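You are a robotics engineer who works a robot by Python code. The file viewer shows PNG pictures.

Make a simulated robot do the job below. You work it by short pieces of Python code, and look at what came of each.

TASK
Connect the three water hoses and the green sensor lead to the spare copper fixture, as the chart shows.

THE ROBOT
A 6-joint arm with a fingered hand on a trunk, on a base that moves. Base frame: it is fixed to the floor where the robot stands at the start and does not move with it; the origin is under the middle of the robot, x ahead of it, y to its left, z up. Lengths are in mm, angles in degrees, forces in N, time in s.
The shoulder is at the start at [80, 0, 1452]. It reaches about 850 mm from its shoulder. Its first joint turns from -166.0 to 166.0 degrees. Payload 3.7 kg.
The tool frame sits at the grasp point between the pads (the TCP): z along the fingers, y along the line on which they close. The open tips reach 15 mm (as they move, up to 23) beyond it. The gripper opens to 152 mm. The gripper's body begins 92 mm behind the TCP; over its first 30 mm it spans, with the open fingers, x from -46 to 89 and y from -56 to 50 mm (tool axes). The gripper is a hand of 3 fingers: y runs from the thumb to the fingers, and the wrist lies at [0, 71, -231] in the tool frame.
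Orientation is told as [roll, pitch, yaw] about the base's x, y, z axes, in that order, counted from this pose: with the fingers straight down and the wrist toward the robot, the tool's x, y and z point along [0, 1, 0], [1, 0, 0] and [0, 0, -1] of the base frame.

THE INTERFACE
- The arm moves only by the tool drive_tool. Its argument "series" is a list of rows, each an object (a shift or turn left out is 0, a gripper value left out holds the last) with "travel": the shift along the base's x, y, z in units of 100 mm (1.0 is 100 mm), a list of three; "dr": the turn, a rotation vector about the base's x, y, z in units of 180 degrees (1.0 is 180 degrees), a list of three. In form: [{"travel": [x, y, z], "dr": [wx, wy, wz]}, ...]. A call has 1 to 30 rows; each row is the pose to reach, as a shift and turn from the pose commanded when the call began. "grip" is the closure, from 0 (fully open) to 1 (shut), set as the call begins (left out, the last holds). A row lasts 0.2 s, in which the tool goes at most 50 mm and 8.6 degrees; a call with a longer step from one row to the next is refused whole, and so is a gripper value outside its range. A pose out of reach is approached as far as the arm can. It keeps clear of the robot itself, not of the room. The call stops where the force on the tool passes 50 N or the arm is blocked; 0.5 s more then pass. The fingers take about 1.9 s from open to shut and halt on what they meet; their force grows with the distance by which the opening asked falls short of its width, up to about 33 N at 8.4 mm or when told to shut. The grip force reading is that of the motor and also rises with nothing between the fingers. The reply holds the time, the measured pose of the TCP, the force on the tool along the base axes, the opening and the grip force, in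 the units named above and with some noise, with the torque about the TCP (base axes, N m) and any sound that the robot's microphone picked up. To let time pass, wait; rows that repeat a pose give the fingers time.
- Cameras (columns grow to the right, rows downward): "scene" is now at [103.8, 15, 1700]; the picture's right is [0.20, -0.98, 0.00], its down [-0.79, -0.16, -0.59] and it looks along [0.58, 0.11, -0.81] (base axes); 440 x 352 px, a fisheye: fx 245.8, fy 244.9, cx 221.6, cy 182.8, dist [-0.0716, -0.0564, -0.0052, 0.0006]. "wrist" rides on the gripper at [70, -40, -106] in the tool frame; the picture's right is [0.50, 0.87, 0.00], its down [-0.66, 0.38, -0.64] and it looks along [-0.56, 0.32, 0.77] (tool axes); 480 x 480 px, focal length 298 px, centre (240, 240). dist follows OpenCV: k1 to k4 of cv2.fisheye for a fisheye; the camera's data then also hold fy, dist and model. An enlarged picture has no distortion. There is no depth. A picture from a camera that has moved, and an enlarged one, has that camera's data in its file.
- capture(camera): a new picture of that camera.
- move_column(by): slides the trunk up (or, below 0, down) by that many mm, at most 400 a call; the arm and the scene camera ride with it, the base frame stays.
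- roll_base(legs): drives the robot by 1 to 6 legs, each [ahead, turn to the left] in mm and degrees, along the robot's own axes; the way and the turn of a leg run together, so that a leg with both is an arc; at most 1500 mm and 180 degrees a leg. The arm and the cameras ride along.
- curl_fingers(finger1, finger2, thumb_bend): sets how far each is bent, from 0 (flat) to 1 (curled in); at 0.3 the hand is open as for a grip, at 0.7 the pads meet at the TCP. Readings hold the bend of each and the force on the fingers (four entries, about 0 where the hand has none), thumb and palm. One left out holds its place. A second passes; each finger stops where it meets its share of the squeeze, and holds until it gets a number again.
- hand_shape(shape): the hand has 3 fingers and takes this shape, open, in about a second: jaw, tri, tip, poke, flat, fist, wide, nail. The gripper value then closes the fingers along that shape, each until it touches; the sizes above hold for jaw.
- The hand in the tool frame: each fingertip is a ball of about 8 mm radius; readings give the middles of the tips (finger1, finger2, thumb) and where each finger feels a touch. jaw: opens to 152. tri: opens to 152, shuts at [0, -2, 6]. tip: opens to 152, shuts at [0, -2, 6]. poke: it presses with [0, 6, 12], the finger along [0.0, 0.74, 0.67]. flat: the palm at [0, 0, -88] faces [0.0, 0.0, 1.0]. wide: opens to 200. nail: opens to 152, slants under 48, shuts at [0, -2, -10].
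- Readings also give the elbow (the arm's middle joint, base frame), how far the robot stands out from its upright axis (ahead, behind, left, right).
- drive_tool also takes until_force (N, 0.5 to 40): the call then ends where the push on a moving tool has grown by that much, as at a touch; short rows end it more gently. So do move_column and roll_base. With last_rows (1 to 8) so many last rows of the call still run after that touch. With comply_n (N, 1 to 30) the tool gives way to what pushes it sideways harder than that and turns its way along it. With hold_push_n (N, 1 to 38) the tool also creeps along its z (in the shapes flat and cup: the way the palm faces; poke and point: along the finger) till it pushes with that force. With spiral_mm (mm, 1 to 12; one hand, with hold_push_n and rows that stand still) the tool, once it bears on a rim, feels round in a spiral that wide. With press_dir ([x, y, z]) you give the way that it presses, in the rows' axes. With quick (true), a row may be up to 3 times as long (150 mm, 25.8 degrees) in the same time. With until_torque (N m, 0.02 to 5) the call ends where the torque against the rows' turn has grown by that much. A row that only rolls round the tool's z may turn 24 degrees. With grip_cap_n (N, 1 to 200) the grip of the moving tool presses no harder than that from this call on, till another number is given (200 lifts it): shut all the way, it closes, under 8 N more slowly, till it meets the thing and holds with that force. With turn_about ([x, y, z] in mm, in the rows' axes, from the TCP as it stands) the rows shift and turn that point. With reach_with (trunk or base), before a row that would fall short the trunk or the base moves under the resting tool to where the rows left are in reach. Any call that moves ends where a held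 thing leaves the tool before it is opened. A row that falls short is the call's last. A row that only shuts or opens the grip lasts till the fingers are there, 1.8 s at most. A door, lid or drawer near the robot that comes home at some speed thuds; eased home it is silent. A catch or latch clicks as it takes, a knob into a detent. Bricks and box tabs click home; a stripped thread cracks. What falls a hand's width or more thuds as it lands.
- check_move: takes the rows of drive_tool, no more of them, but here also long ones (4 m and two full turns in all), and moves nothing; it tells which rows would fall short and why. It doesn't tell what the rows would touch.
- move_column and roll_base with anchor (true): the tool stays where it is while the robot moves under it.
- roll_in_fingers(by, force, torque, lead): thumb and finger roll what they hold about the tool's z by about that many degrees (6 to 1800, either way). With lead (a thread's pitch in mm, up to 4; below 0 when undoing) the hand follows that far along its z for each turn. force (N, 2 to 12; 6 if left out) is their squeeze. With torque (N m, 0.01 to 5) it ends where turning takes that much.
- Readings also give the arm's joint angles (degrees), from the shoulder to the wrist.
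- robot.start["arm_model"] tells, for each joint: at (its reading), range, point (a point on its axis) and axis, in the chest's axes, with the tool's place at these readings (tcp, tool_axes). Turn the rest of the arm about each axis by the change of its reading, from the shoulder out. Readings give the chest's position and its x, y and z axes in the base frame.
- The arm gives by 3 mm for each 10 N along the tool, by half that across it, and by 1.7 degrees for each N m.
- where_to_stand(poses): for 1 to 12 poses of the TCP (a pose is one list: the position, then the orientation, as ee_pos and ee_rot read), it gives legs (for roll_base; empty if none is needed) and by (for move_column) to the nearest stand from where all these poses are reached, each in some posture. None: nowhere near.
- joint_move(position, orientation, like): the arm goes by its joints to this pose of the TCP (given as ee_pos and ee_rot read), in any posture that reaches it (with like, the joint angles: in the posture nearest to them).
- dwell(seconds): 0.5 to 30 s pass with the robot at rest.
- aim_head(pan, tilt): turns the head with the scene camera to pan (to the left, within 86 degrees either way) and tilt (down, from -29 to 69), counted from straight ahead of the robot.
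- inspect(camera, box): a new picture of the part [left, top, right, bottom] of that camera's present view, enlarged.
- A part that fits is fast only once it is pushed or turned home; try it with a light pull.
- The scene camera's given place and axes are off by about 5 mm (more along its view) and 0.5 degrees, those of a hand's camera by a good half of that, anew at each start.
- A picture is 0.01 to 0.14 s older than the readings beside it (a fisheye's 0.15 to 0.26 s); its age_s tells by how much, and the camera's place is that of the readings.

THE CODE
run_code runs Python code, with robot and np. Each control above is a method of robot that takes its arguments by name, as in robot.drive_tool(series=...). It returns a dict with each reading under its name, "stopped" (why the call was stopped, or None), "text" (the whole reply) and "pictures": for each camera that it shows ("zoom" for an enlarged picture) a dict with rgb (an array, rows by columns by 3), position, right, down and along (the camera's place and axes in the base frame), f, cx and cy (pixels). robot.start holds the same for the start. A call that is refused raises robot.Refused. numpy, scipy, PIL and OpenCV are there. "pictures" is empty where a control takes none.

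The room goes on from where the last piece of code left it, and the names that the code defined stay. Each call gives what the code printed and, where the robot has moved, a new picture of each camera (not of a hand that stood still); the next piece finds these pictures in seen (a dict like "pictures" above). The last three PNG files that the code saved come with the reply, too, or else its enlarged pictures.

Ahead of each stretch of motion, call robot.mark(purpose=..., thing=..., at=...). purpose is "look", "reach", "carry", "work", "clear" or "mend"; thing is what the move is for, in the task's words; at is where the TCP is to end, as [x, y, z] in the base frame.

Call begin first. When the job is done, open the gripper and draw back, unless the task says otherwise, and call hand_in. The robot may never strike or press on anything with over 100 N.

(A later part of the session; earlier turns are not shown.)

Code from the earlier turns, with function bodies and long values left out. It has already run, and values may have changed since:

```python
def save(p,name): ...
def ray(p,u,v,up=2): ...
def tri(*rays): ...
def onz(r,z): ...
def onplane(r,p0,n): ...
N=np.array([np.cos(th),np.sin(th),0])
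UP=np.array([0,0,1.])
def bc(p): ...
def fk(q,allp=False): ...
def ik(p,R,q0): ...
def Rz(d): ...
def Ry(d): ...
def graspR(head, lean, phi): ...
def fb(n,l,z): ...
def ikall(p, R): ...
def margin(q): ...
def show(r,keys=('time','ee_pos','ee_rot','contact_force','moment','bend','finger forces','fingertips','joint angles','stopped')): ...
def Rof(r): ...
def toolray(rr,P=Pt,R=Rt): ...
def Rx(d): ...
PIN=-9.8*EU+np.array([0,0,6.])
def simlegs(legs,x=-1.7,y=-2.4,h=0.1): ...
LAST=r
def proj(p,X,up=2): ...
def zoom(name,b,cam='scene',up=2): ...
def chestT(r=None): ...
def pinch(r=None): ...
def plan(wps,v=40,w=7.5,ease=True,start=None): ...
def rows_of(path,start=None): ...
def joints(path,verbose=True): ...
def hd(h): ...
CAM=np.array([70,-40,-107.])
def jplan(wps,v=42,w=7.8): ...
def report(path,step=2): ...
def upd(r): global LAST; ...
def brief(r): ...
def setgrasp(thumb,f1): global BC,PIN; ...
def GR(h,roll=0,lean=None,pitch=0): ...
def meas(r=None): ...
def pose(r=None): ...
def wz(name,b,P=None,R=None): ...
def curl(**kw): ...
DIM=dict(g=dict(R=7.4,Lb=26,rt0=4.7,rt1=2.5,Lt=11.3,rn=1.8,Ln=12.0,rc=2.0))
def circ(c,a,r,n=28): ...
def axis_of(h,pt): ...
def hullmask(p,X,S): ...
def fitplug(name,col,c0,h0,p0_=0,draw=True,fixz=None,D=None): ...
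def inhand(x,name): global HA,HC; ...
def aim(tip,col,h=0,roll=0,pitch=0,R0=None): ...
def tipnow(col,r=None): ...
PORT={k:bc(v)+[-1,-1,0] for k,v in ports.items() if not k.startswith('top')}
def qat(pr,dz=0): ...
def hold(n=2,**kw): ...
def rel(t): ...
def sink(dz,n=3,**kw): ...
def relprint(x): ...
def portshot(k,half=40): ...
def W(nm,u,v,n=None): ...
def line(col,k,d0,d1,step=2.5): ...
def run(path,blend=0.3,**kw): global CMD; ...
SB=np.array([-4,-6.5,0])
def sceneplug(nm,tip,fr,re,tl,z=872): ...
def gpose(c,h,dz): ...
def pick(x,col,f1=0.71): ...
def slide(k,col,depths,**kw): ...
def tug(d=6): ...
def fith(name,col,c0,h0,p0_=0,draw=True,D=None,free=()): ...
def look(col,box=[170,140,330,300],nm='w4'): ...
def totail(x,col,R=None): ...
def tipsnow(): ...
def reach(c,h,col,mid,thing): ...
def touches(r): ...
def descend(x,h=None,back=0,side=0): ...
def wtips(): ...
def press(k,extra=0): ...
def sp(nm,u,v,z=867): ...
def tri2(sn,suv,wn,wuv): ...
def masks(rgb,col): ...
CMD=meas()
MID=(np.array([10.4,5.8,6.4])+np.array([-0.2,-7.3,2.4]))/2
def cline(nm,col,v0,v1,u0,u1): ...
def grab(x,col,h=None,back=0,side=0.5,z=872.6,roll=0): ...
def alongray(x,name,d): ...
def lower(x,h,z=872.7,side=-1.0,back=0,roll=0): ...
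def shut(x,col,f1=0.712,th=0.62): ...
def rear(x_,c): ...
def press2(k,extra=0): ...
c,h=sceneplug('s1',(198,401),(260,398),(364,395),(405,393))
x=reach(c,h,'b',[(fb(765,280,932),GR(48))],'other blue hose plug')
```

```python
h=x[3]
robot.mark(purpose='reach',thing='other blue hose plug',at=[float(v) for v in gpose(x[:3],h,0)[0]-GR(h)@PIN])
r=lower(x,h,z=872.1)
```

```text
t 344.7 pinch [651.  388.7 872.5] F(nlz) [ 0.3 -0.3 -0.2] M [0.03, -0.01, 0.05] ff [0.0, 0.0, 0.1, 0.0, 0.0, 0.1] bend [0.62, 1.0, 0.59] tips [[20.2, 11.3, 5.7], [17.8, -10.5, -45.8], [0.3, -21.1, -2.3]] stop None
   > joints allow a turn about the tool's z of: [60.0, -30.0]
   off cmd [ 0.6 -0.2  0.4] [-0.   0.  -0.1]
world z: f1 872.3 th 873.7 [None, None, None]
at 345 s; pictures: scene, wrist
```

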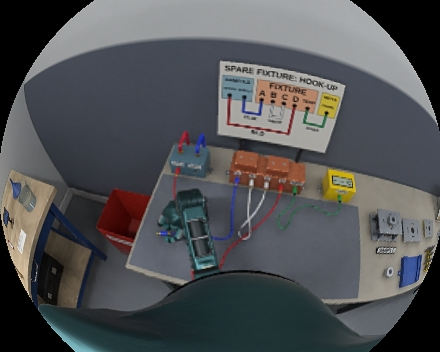

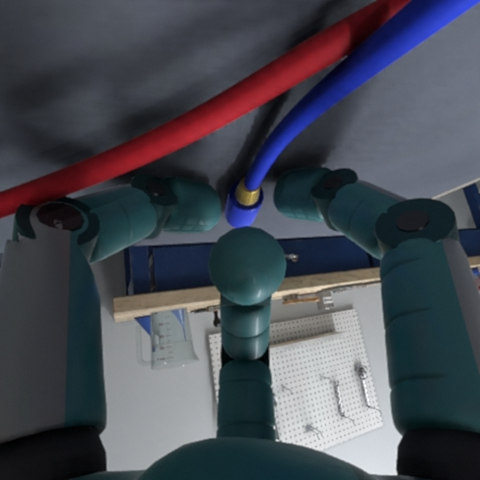

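```python
x=shut(x,'b',0.715,0.617)
```

```text
t 346.0 pinch [649.9 388.7 870.5] F(nlz) [ 0.  -0.2  0.5] M [-0.01, 0.02, 0.02] ff [6.2, 0.0, 0.2, 0.0, 6.4, 0.0] bend [0.71, 1.0, 0.59] tips [[5.7, 3.2, 6.2], [17.8, -10.5, -45.8], [0.3, -21.1, -2.3]] stop None
   > touch: [[3.8, -2.9, 6.0], -, [3.8, -17.3, 4.1]]
world z: f1 872.8 th 871.7 [array([-1.9, -6.1, -0.2]), None, array([3.5, 3.8, 6.4])]
fit centre [656.1 395.6 872.2] head 93.6 pitch -0.0 loss 6032 {}
tips rel plug [array([-2.8, 13.5,  2.3]), array([-42.2, -10.3,  32.7]), array([ -5.9, -12.6,   1.2])]
in hand: off [ 5.2 -7.1  0. ] yaw -11.0 pitch -0.0
at 347 s; pictures: scene, wrist, w4.png
```

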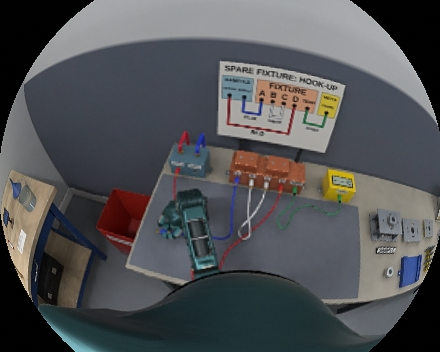

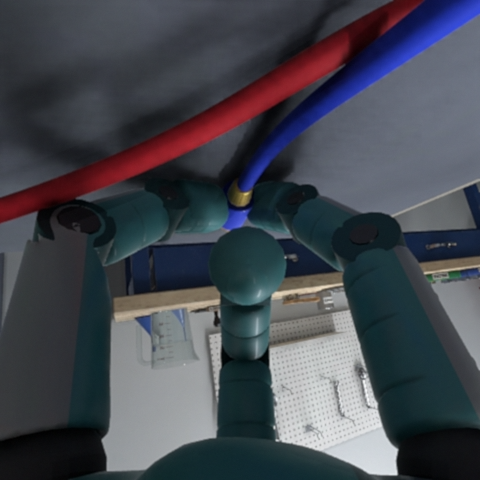

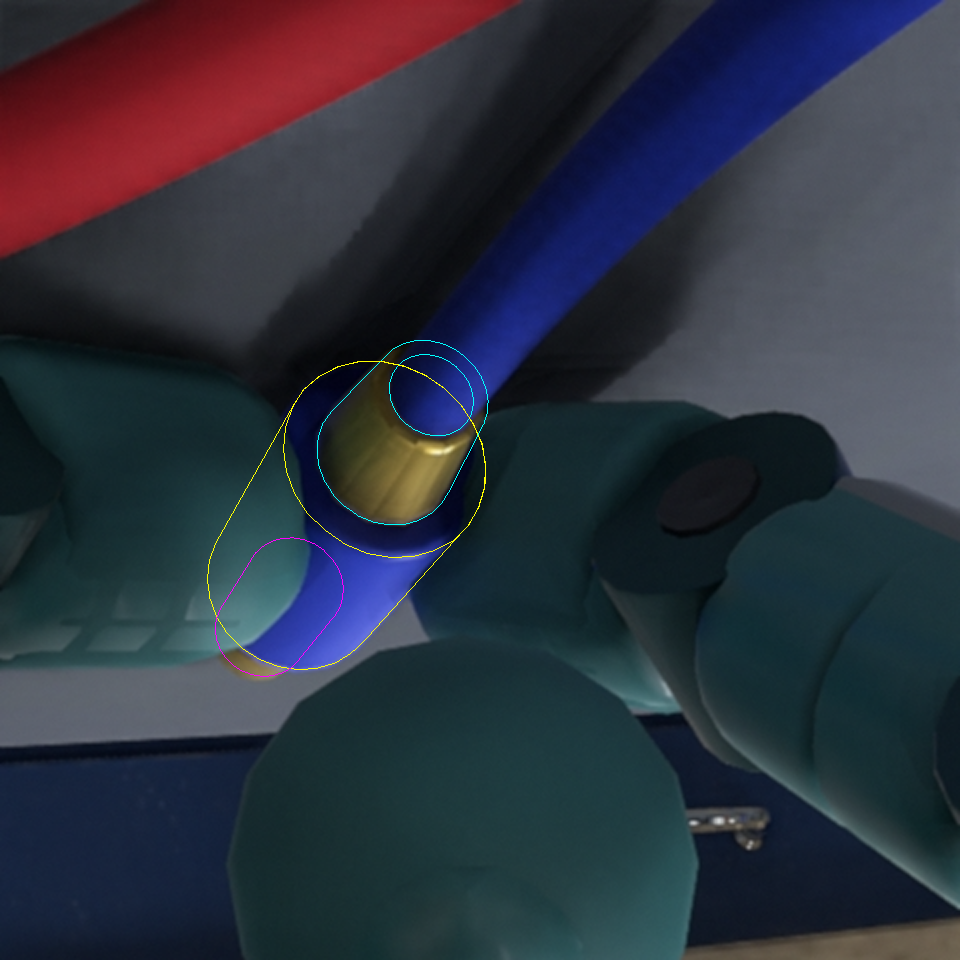

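```python
R0=CMD[1];P0=CMD[0]
tS=aim(fb(*PORT['SUP'])-N*12,'b',roll=-5)
robot.mark(purpose='carry',thing='blue hose plug to manifold SUPPLY',at=[float(v) for v in tS[0]-tS[1]@PIN])
st=[(P0+UP*1,R0),(P0+UP*3.5,R0),(P0+UP*7+N*1.5,R0)]
pa=st+plan([(fb(668,384,888),GR(94,-2)),(fb(700,375,897),GR(76,-4))],v=13,w=4,start=st[-1])
print(len(pa),[qat(q) for q in pa[::3]])
r=run(pa)
x=look('b',[170,120,330,280])
```

```text
12 [array([ -26.,   11.,    0.,   98.,    9.,  -82., -132.]), array([ -26.,   11.,    0.,   99.,    8.,  -83., -130.]), array([ -26.,   10.,    0.,  103.,    2.,  -83., -120.]), array([ -27.,   10.,    0.,  105.,   -5.,  -83., -109.])]
t 349.6 pinch [700.4 375.3 897.1] F(nlz) [ 0.4 -0.6  0.4] M [-0.01, -0.02, 0.05] ff [10.4, 0.0, 0.0, 0.1, 11.5, 0.1] bend [0.68, 1.0, 0.63] tips [[8.8, 5.6, 6.7], [17.8, -10.5, -45.8], [0.0, -16.8, 0.7]] stop None
   > touch: [[7.2, 0.2, 8.1], -, [5.6, -13.1, 7.8]]
   > joints allow a turn about the tool's z of: [50.0, -50.0]
   off cmd [0.3 0.3 0.1] [0.1 0.1 0.3]
fit centre [703.8 382.7 896.2] head 74.8 pitch 4.8 loss 5330 {}
tips rel plug [array([-4.7, 12. ,  1.7]), array([-43.4,  -6.1,  34. ]), array([ -7.5, -12.5,   2.6])]
in hand: off [ 8.2 -1.7 -0.9] yaw -1.7 pitch 4.6
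nose tip [711.5 411.  898.7]
at 350 s; pictures: scene, wrist, w4.png
```

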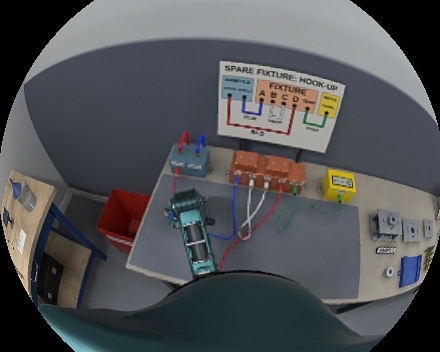

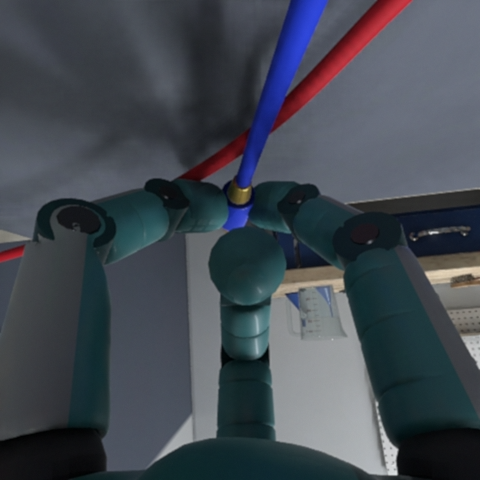

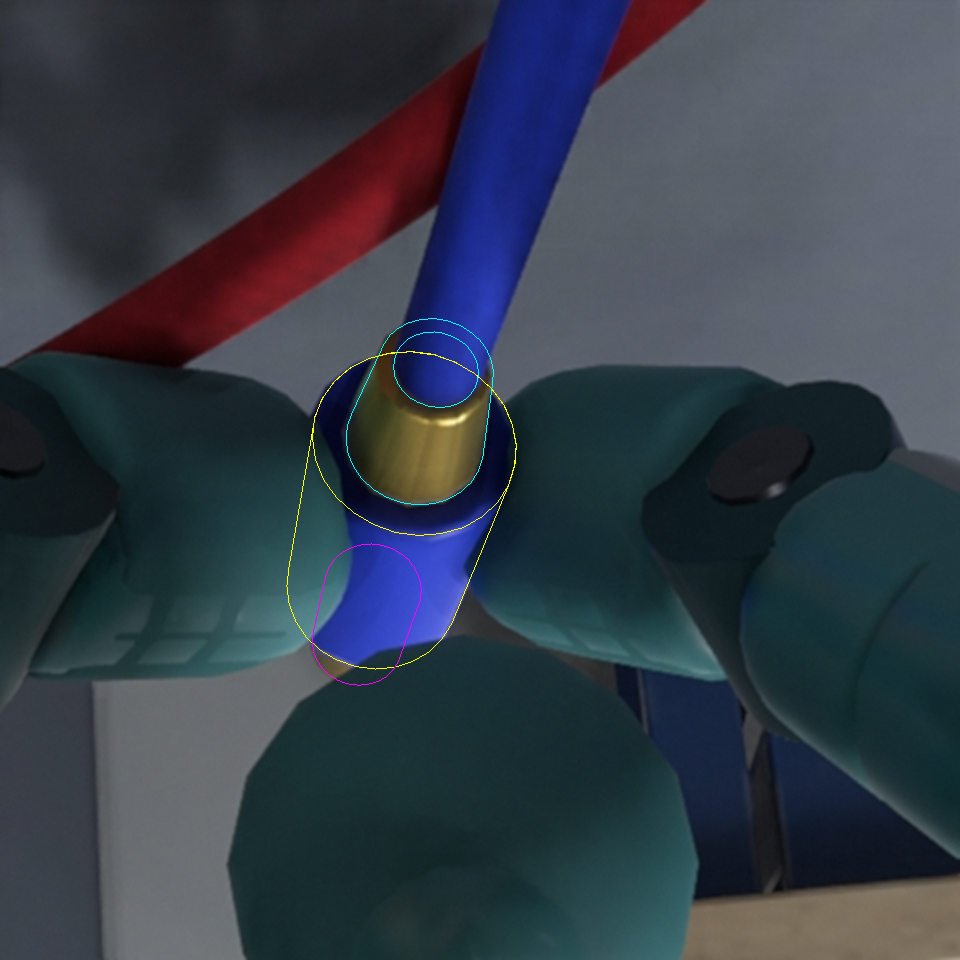

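```python
tS=aim(fb(*PORT['SUP'])-N*11,'b',roll=-4)
pa=plan([(fb(745,364,902),GR(50,-4)),(fb(800,354,904),GR(18,-4)),(tS[0]-N*16,tS[1]),tS],v=16,w=5)
print(len(pa),[qat(q) for q in pa[::4]],qat(pa[-1]));report(pa,4)
r=run(pa)
x=look('b')
```

```text
18 [array([ -27.,   10.,    0.,  105.,   -8.,  -84., -103.]), array([-29.,  12.,   0., 102., -19., -88., -84.]), array([-31.,  17.,   0.,  96., -27., -94., -65.]), array([ -32.,   24.,    0.,   84.,  -32., -101.,  -47.]), array([ -30.,   38.,    0.,   62.,  -30., -103.,  -33.])] [ -30.   39.    0.   60.  -30. -102.  -33.]
[704.3 373.9 897.6] cam [686.8 251.9 945.2]
[737.7 365.5 901.5] cam [680.6 256.2 949.1]
[770.  359.4 903.2] cam [679.9 275.4 950.8]
[805.4 353.1 904.1] cam [693.1 303.8 953.2]
[851.9 350.1 904.4] cam [734.7 329.8 961.9]
[857.3 350.2 904.4] cam [740.1 329.9 961.9]
t 353.7 pinch [856.6 350.2 904.9] F(nlz) [ 0.3 -0.5 -0.2] M [0.02, 0.0, 0.03] ff [10.1, 0.1, 0.1, 0.0, 11.3, 0.0] bend [0.68, 1.0, 0.63] tips [[8.8, 5.6, 6.7], [17.8, -10.5, -45.8], [0.0, -16.8, 0.7]] stop None
   > touch: [[6.9, 0.9, 8.4], -, [4.9, -13.9, 8.3]]
   > joints allow a turn about the tool's z of: [210.0, -130.0]
   off cmd [-0.7  0.   0.5] [-0.2  0.2 -0.1]
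fit centre [865.9 348.6 902.8] head 1.7 pitch 2.9 loss 5380 {}
tips rel plug [array([-4.8, 12.2,  2.4]), array([-42.1,  -4.6,  38.2]), array([ -8.3, -12.2,   3.6])]
in hand: off [ 8.8 -1.8 -1.2] yaw -0.1 pitch 7.7
nose tip [895.3 349.5 904.2]
at 354 s; pictures: scene, wrist, w4.png
```

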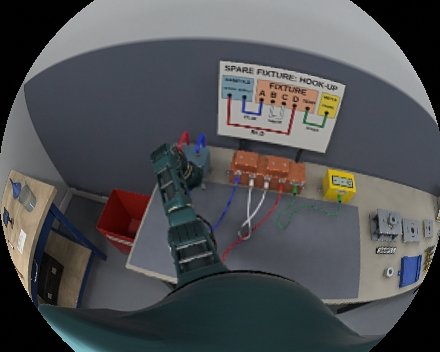

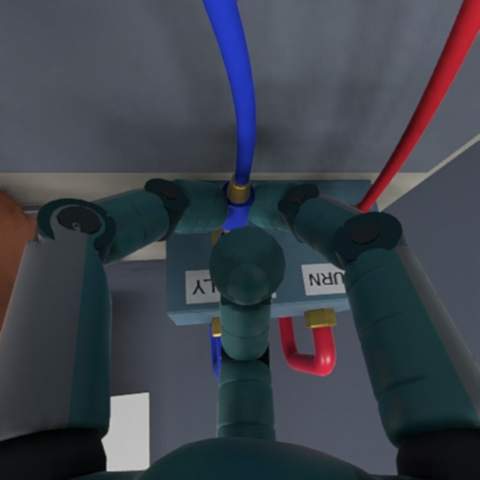

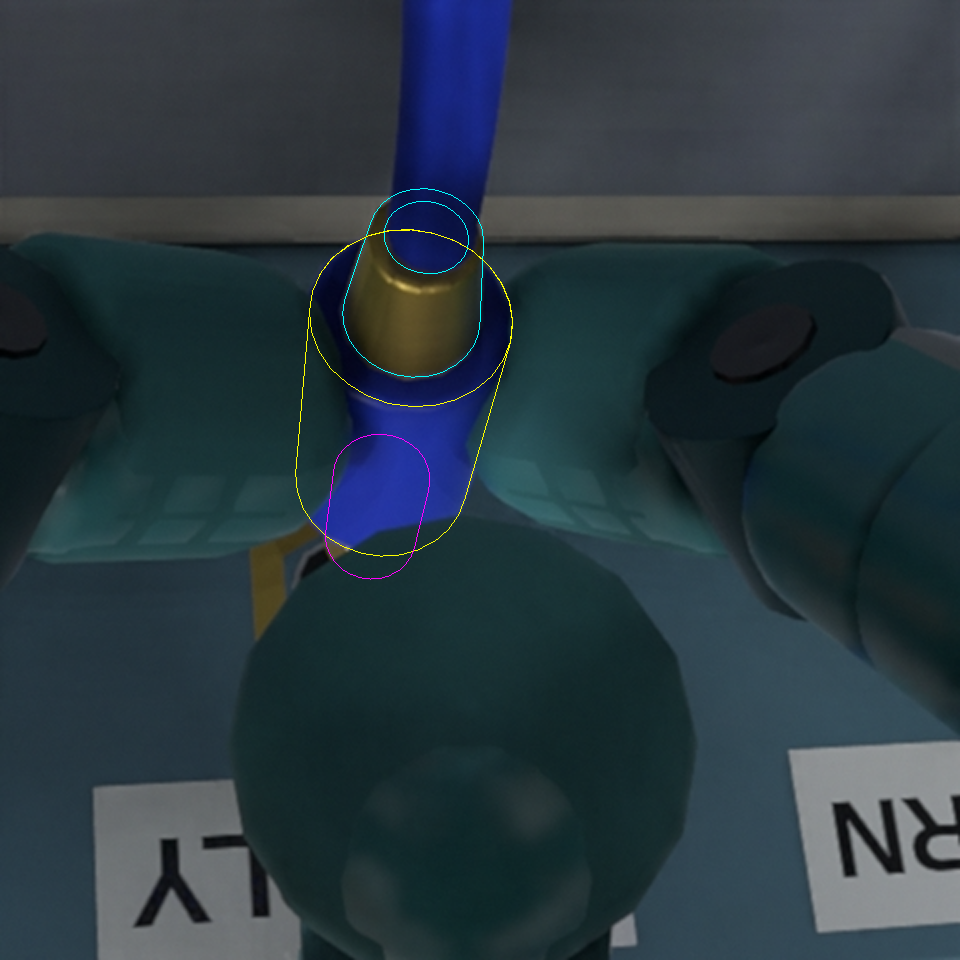

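```python
print(W('w4',94,787)-[0,-24.8,19.1],W('w4',249,548)-[0,-9.05,-5.22],W('w4',255,636)-[0,-9.05,5.22],W('w4',789,750)-[0,-24.8,19.1],PORT['SUP'],PORT['RET'])
wz('w6',[195,160,275,240])
x2=fith('w6','b',x[:3],x[3],x[4]);print(bc(x2[:3]+axis_of(x2[3],x2[4])*(13+DIM['h']['Ln'])))
```

```text
[906.  348.4 903.2] [906.  348.4 904.3] [906.  348.5 903. ] [906.  416.1 903.2] [906.  348.7 902.9] [906.  416.1 902.7]
fit centre [866.4 348.7 902.6] head 1.6 pitch 3.2 loss 20504 {}
[895.8 349.5 904.2]
at 354 s; pictures: w6.png
```

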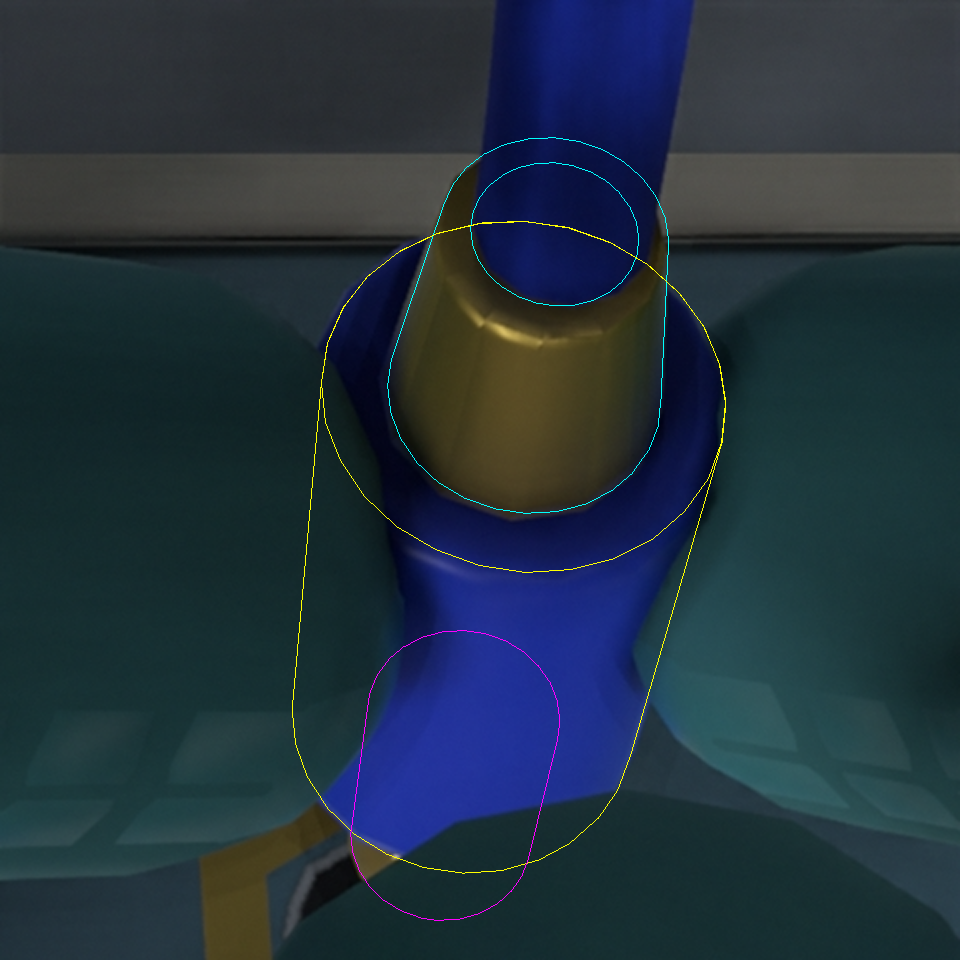

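```python
PORT['SUP']=np.array([906,348.4,903.1])
inhand((x+x2)/2,'w6')
p_,R_=aim(fb(*PORT['SUP'])+N*12,'b',R0=CMD[1])
robot.mark(purpose='work',thing='blue hose plug into manifold SUPPLY',at=[float(v) for v in p_-R_@PIN])
r=slide('SUP','b',(-8,-5.5,-3.5,-1.5,.5,2.5,4.5,6.5,8.5,10.5,12.5),until_force=6.5)
x=look('b')
```

```text
in hand: off [ 9.1 -1.7 -1.2] yaw -0.2 pitch 7.8
t 356.3 pinch [876.6 351.4 905.9] F(nlz) [-4.  -0.5 -0.8] M [0.0, 0.03, 0.03] ff [9.3, 0.0, 0.0, 0.0, 10.4, 0.1] bend [0.68, 1.0, 0.63] tips [[8.8, 5.6, 6.7], [17.8, -10.5, -45.8], [0.0, -16.8, 0.7]] stop None
   > touch: [[7.4, -0.4, 7.3], -, [5.8, -13.6, 8.0]]
   > joints allow a turn about the tool's z of: [210.0, -130.0]
   off cmd [-3.5  1.2  0.5] [-0.2 -0.1 -0.1]
fit centre [887.6 347.3 903.7] head -1.6 pitch 0.6 loss 6438 {}
tips rel plug [array([-4. , 13.2,  2.2]), array([-40.3,  -4.8,  39.9]), array([ -6.8, -11.4,   3.5])]
in hand: off [ 7.7 -2.9 -0.9] yaw -1.9 pitch 8.3
nose tip [917.1 346.4 904. ]
at 356 s; pictures: scene, wrist, w4.png
```

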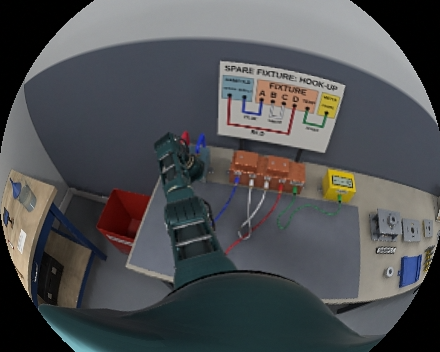

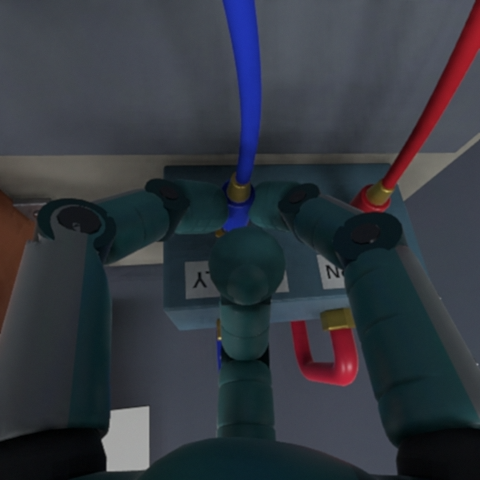

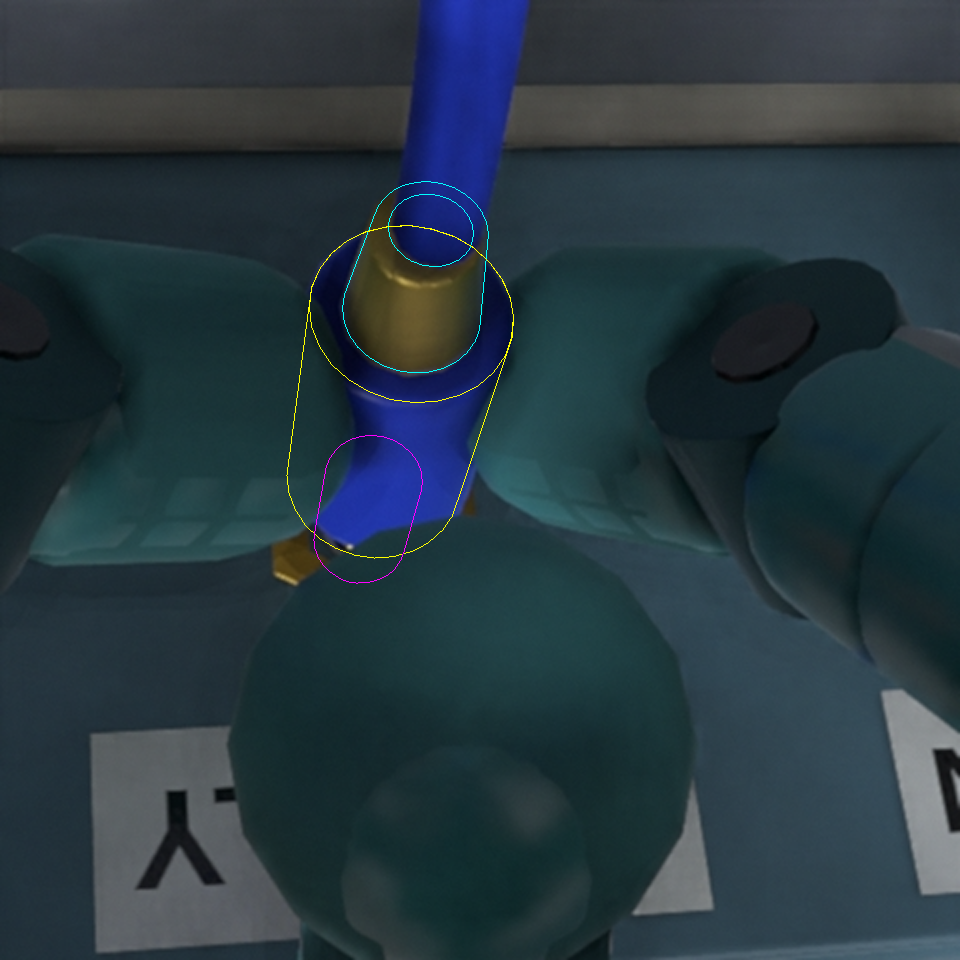

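```python
P,R=CMD
r=run([(P+N*d+UP*-0.3,R) for d in (1.2,2.4,3.5)],until_force=3.5)
wz('w4',[170,140,330,300],*meas())
x=fith('w4','b',meas()[0]+meas()[1]@HC,-1,1);print('nose tip',bc(x[:3]+axis_of(x[3],x[4])*(13+DIM['h']['Ln'])))
```

```text
t 357.4 pinch [882.5 350.5 904.9] F(nlz) [-3.6 -0.9  0.5] M [-0.03, 0.05, 0.02] ff [8.9, 0.0, 0.0, 0.1, 9.7, 0.0] bend [0.68, 1.0, 0.63] tips [[10.3, 5.6, 8.0], [17.8, -10.5, -45.8], [0.1, -17.3, -0.2]] stop None
   > touch: [[7.0, 0.1, 8.5], -, [5.0, -13.8, 7.9]]
   > joints allow a turn about the tool's z of: [210.0, -130.0]
   off cmd [-1.1  0.3 -0.2] [-0.2 -0.1 -0.1]
fit centre [889.1 348.  903.4] head -2.6 pitch 0.8 loss 6599 {}
nose tip [918.6 346.7 903.8]
at 357 s; pictures: scene, wrist, w4.png
```

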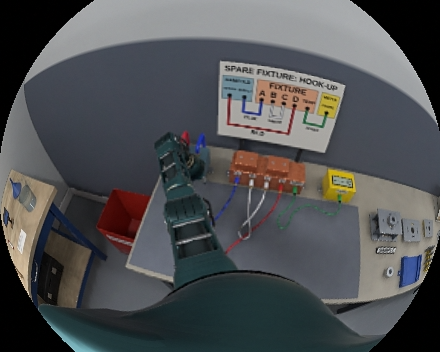

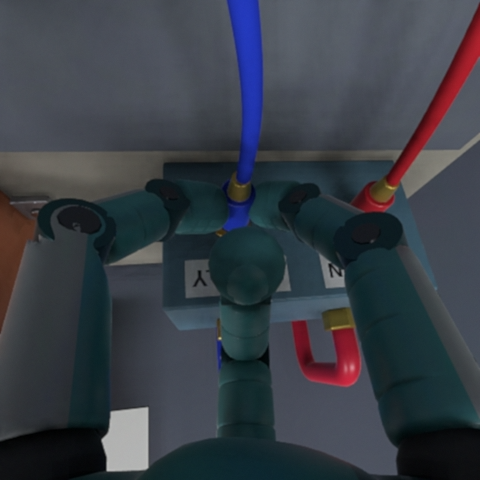

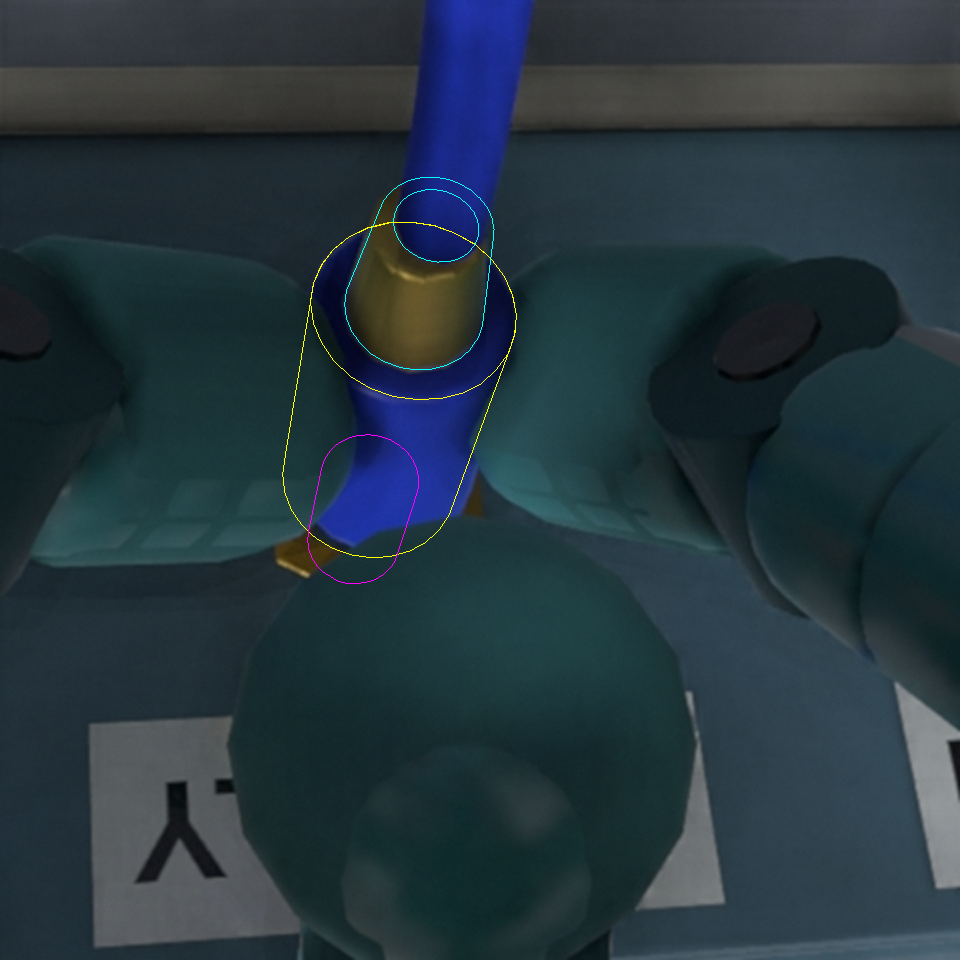

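```python
robot.mark(purpose='reach',thing='tail of the blue plug in SUPPLY',at=[float(v) for v in fb(860,346,905)])
r=curl(finger1=0.62,thumb_bend=0.583)
wz('w5',[160,110,340,290],*meas())
x=fith('w5','b',fb(887,348.2,902.5),0,2)
print(bc(x[:3]+axis_of(x[3],x[4])*(13+DIM['h']['Ln'])),bc(x[:3]-axis_of(x[3],x[4])*22))
if abs(bc(x[:3])[0]-886)<5 and abs(x[4])<14 and abs(x[3])<10:
    xx=x.copy();xx[3]=x[3]*2*0.8;xx[4]=x[4]/.7*0.9
    x=totail(xx,'b')
    print(bc(x[:3]+axis_of(x[3],x[4])*(13+DIM['h']['Ln'])),bc(x[:3]-axis_of(x[3],x[4])*22))
    P,R=meas();print('closed mid would be',bc(P+R@MID))
```

```text
t 358.3 pinch [884.2 350.6 905.8] F(nlz) [-1.4 -0.2  0. ] M [-0.02, 0.01, -0.01] ff [0.1, 0.0, 0.0, 0.1, 0.0, 0.0] bend [0.62, 1.0, 0.58] tips [[21.2, 12.3, 6.4], [17.8, -10.5, -45.8], [-0.3, -24.8, 1.5]] stop None
fit centre [887.2 346.9 904.2] head 1.4 pitch 3.1 loss 8897 {}
[916.6 347.7 905.8] [865.2 346.4 903. ]
t 359.6 pinch [862.6 343.9 901.6] F(nlz) [-0.5  0.1 -0.9] M [-0.03, 0.0, -0.01] ff [0.0, 0.0, 0.1, 0.1, 0.0, 0.0] bend [0.62, 1.0, 0.59] tips [[20.4, 11.8, 6.4], [17.8, -10.5, -45.8], [0.1, -23.7, 1.0]] stop None
   > joints allow a turn about the tool's z of: [210.0, -130.0]
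   off cmd [0.3 0.2 0.4] [-0.1  0.1  0.1]
fit centre [888.2 347.2 901.6] head 1.6 pitch 1.5 loss 4189 {}
tips rel plug [array([-28.2,  18.4,  -3.2]), array([-62.4,  -5.8,  34.3]), array([-28.9, -22.7,  -0.4])]
[917.7 348.  902.4] [866.2 346.6 901. ]
closed mid would be [866.  346.7 903.6]
at 360 s; pictures: scene, wrist, w5.png
```

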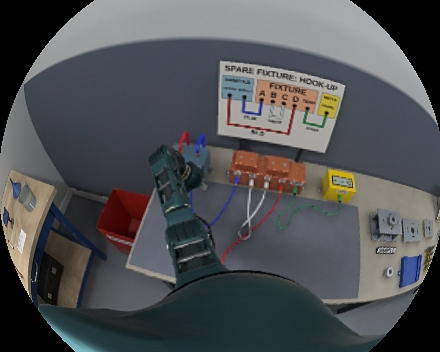

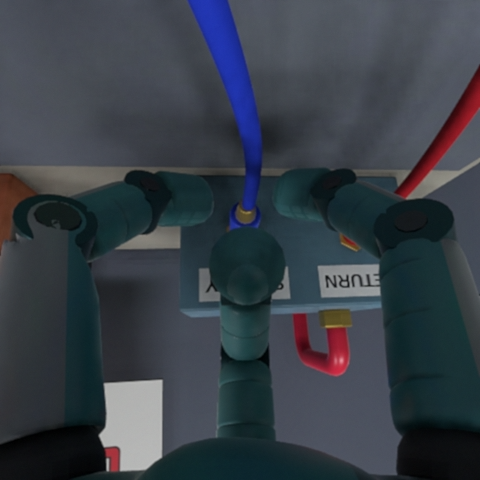

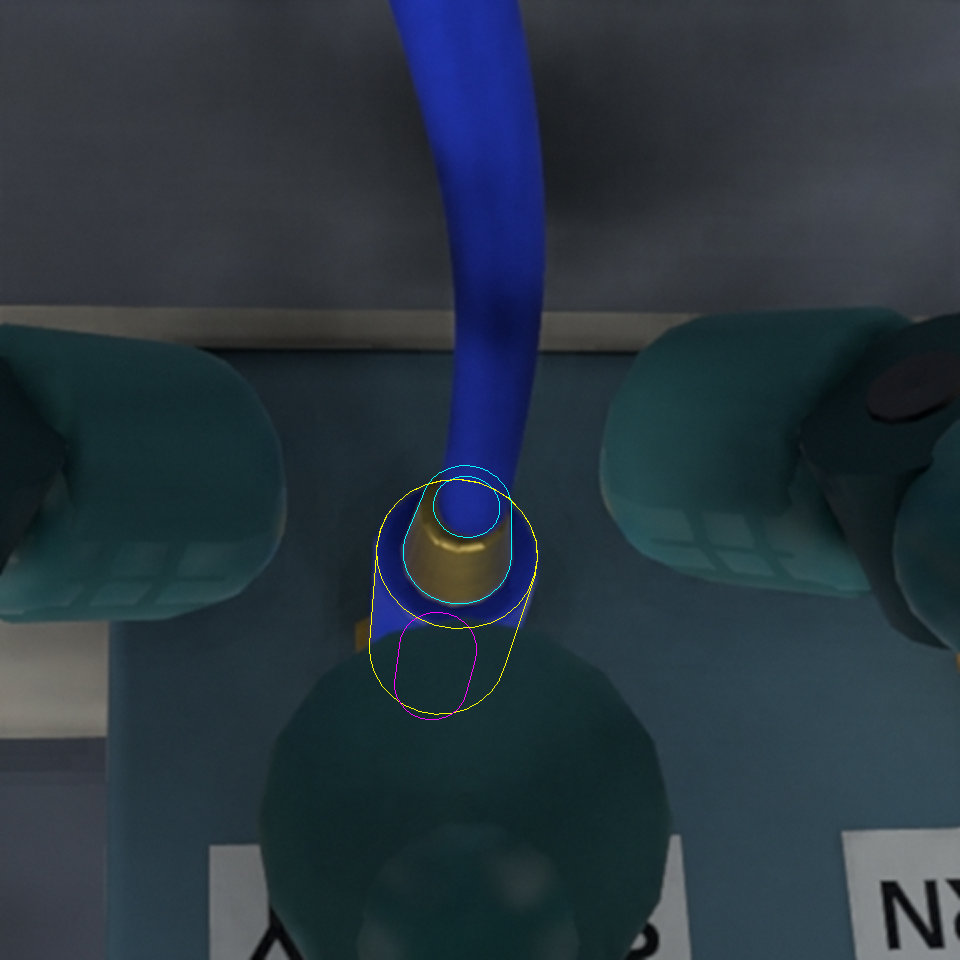

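```python
robot.mark(purpose='work',thing='press the blue plug home in SUPPLY',at=[float(v) for v in CMD[0]+N*14])
r=press('SUP',extra=0.5)
wz('w5',[160,110,340,290])
```

```text
t 360.8 pinch [860.7 344.  902.7] F(nlz) [-1.5  0.8  0.1] M [0.01, 0.04, 0.04] ff [5.8, 0.0, 0.0, 0.0, 7.8, 0.0] bend [0.68, 1.0, 0.67] tips [[9.0, 5.3, 6.3], [17.8, -10.5, -45.8], [-0.1, -8.4, 1.1]] stop None
   > touch: [[6.0, 1.2, 7.8], -, [2.9, -5.4, 9.4]]
f1 [864.3 354.  903.2] th [863.7 337.3 907.4] mid [864.  345.7 905.3]
dn dl dz 18.519949941933305 3.50853611626286 0.11162413142130845
t 362.6 pinch [869.8 346.6 901.7] F(nlz) [-15.8  -0.8   1. ] M [-0.07, 0.19, -0.05] ff [10.9, 0.0, 0.0, 0.0, 20.9, 0.2] bend [0.67, 1.0, 0.69] tips [[10.6, 6.2, 7.1], [17.8, -10.5, -45.8], [-0.6, -7.7, 1.8]] stop None
   > touch: [[8.5, 1.1, 8.1], -, [3.4, -5.1, 9.0]]
   > joints allow a turn about the tool's z of: [210.0, -130.0]
   > heard: snap
   off cmd [-11.   -0.6   0.3] [-0.4  0.8  0. ]
f1 [872.8 358.3 901. ] th [873.8 340.5 906.3] mid [873.3 349.4 903.7]
at 363 s; pictures: scene, wrist, w5.png
```

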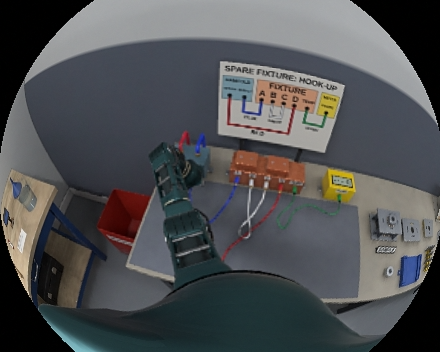

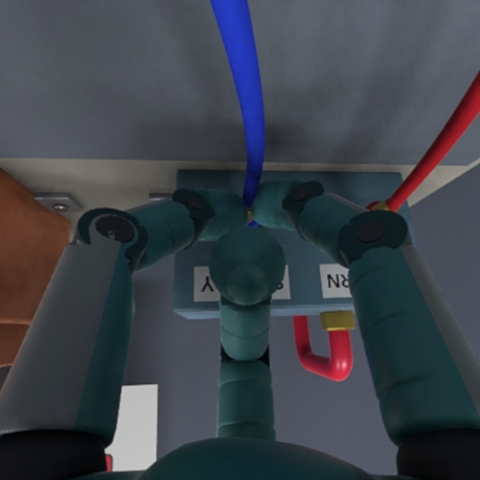

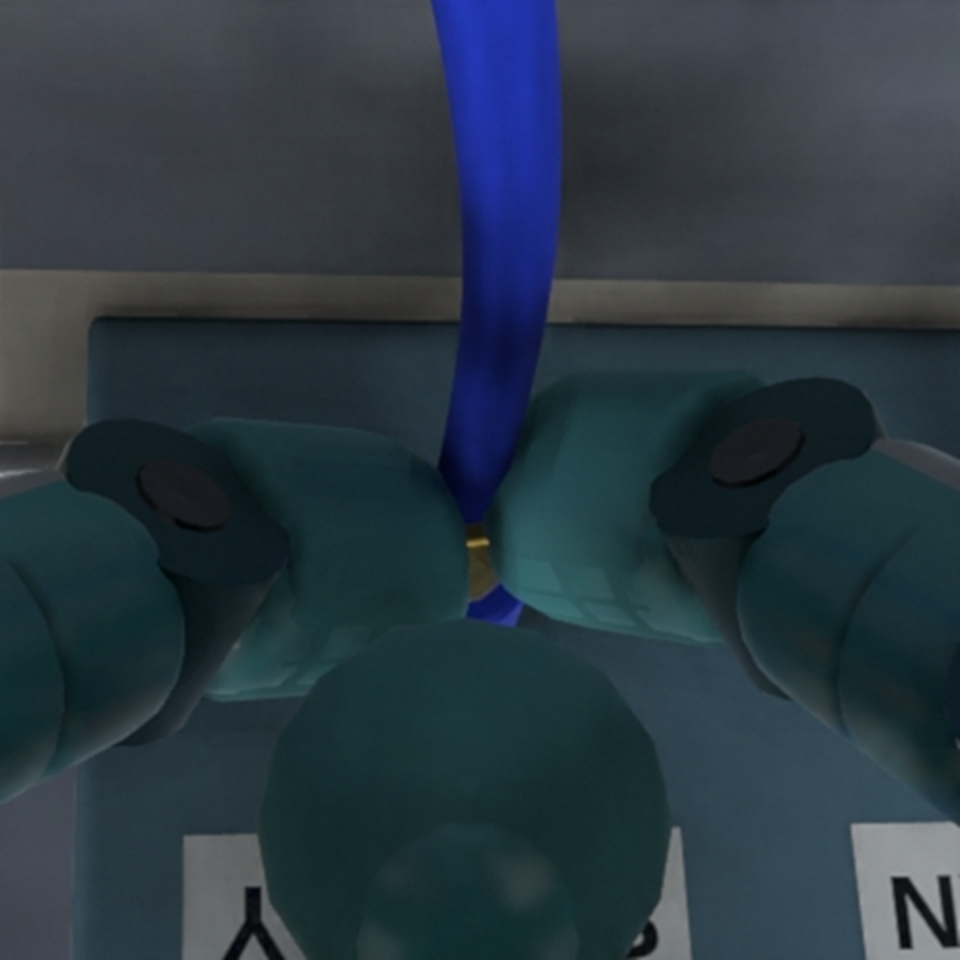

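```python
robot.mark(purpose='work',thing='light pull on the blue plug in SUPPLY',at=[float(v) for v in meas()[0]-N*6.5])
r=tug(6.5);tipsnow()
```

```text
t 363.6 pinch [867.9 345.4 901.6] F(nlz) [ 7.3 -1.2 -0.1] M [0.04, -0.04, -0.02] ff [10.0, 0.1, 0.0, 0.1, 18.8, 0.0] bend [0.67, 1.0, 0.69] tips [[10.6, 6.2, 7.1], [17.8, -10.5, -45.8], [0.3, -7.1, 2.0]] stop None
   > touch: [[8.1, 0.7, 7.9], -, [4.1, -4.0, 8.9]]
   > joints allow a turn about the tool's z of: [210.0, -130.0]
   off cmd [ 4.4 -1.2  0. ] [ 0.1 -0.4 -0.3]
f1 [871.  357.1 901. ] th [871.4 340.2 905.9] mid [871.2 348.7 903.4]
at 364 s; pictures: scene, wrist
```

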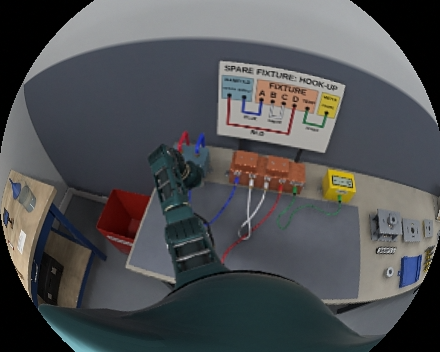

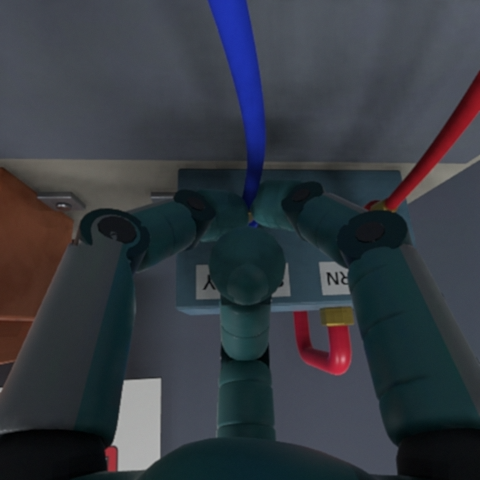

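```python
P,R=CMD;p=P+R@PIN
endp,endR=fb(610,370,1015),GR(20)
robot.mark(purpose='clear',thing='blue hose, manifold and fixture',at=[float(v) for v in endp-endR@PIN])
r=curl(finger1=0.622,thumb_bend=0.597)
P,R=CMD;p=P+R@PIN
path=plan([(p+UP*32-N*6,R),(fb(790,352,985),GR(5)),(endp,endR)],v=40,w=7)
joints(path)
k=next(i for i,(a,b) in enumerate(path) if bc(a+b@PIN)[0]<790)
print(k,len(path));print(robot.check_move(series=rows_of(path))['text'])
r=run(path[:k+1])
r=run(path[k+1:],grip=0.0)
print(r['gripper_width'],r['shape'])
```

```text
t 364.8 pinch [862.6 346.8 902.3] F(nlz) [ 1.8 -0.  -0.2] M [-0.03, 0.01, -0.03] ff [0.1, 0.1, 0.1, 0.0, 0.0, 0.1] bend [0.62, 1.0, 0.6] tips [[21.3, 11.4, 5.9], [17.8, -10.5, -45.8], [1.1, -22.4, 0.6]] stop None
rows 10 min margin -20.5 max step [ 4.  5.  0. 13.  2.  7.  6.] end [ -53.   10.    0.  133.  -43. -135.  -54.]
3 10
would fall short: row 4, 5, 6, 7, 8, 9, 10 (row 4: joint 5 at its end (1 is at the shoulder); short by 33.0 mm and 3.0 degrees; no clear posture reaches the last pose from here; it does with the base -200.0 mm ahead and 0.0 to the left; it does with the tool turned by [27.0, -1.0, 13.0] degrees about the base axes; with reach_with the robot looks for a place from which the rows are in reach)
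fingertips at the last pose, as now bent (base frame): [[519.0, 490.0, 1014.0], [504.0, 446.0, 1048.0], [542.0, 457.0, 1013.0]]
t 366.2 pinch [816.  348.2 972.8] F(nlz) [-0.3 -0.7  0.3] M [-0.02, -0.05, 0.02] ff [0.0, 0.1, 0.0, 0.1, 0.0, 0.1] bend [0.62, 1.0, 0.6] tips [[21.3, 11.4, 5.9], [17.8, -10.5, -45.8], [1.1, -22.4, 0.6]] stop None
   > out of reach, approached as far as the arm can: row 4 (row 4: joint 5 at its end (1 is at the shoulder); short by 34.0 mm and 3.0 degrees)
   > joints allow a turn about the tool's z of: [0.0, -130.0]
   off cmd [ 30.4  -4.1 -13.6] [-1.9 -0.2 -2.5]
Traceback (most recent call last):
  File "code206", line 11, in <module>
    r=run(path[k+1:],grip=0.0)
  File "code69", line 3, in run
    r=upd(robot.drive_tool(series=rows_of(path),**kw))
          ~~~~~~~~~~~~~~~~^^^^^^^^^^^^^^^^^^^^^^^^^^^
Refused: row 1 steps farther than a row can; nothing moved
at 366 s; pictures: scene, wrist
```

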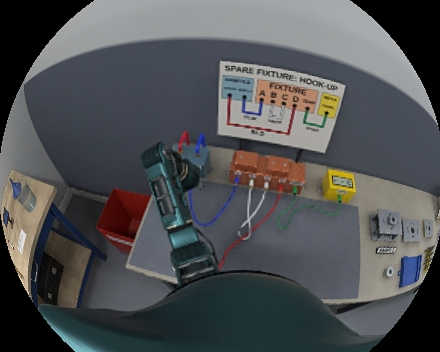

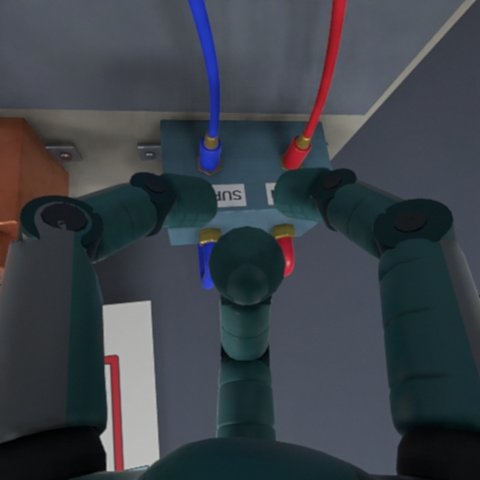

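```python
print(LAST['joint angles'])
wz('w5',[170,90,330,250],*meas())
zoom('s1',[222,140,312,230])
zoom('s2',[270,155,370,255])
for hh,pt in ((20,-25),(20,-30),(35,-25),(45,-20),(35,-30)):
    endp,endR=fb(640,370,1020),GR(hh,pitch=pt)
    path=plan([(endp,endR)],v=35,w=6.5)
    print(hh,pt,bc(endR[:,2]*10),[None if qat(q) is None else qat(q)[5] for q in path]);joints(path)
```

```text
[-32.9, 29.3, 0.0, 89.3, -33.4, -115.1, -40.2]
20 -25 [ 1.1  2.4 -9.6] [np.float64(-119.0), np.float64(-126.0), np.float64(-132.0), np.float64(-138.0), np.float64(-144.0), np.float64(-148.0), np.float64(-150.0)]
rows 7 min margin -34.6 max step [2. 1. 0. 5. 2. 7. 6.] end [ -41.   28.    0.  110.  -40. -150.  -71.]
20 -30 [ 0.3  2.1 -9.8] [np.float64(-120.0), np.float64(-127.0), np.float64(-133.0), np.float64(-139.0), np.float64(-145.0), np.float64(-149.0), np.float64(-151.0)]
rows 7 min margin -36.5 max step [1. 0. 0. 4. 2. 7. 6.] end [ -40.   30.    0.  105.  -39. -152.  -73.]
35 -25 [ 0.4  2.6 -9.6] [np.float64(-118.0), np.float64(-123.0), np.float64(-127.0), np.float64(-132.0), np.float64(-136.0), np.float64(-140.0), np.float64(-142.0), np.float64(-144.0)]
rows 8 min margin -28.6 max step [2. 1. 0. 5. 2. 5. 7.] end [ -41.   27.    0.  111.  -40. -144.  -85.]
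45 -20 [ 0.6  3.2 -9.4] [np.float64(-118.0), np.float64(-121.0), np.float64(-124.0), np.float64(-126.0), np.float64(-129.0), np.float64(-132.0), np.float64(-135.0), np.float64(-137.0), np.float64(-138.0)]
rows 9 min margin -22.5 max step [1. 1. 0. 5. 1. 3. 7.] end [ -41.   24.    0.  117.  -37. -138.  -91.]
35 -30 [-0.3  2.1 -9.8] [np.float64(-118.0), np.float64(-123.0), np.float64(-127.0), np.float64(-131.0), np.float64(-135.0), np.float64(-138.0), np.float64(-142.0), np.float64(-144.0), np.float64(-145.0)]
rows 9 min margin -30.4 max step [1. 0. 0. 3. 2. 5. 7.] end [ -41.   30.    0.  106.  -42. -145.  -88.]
at 366 s; pictures: w5.png, s1.png, s2.png
```

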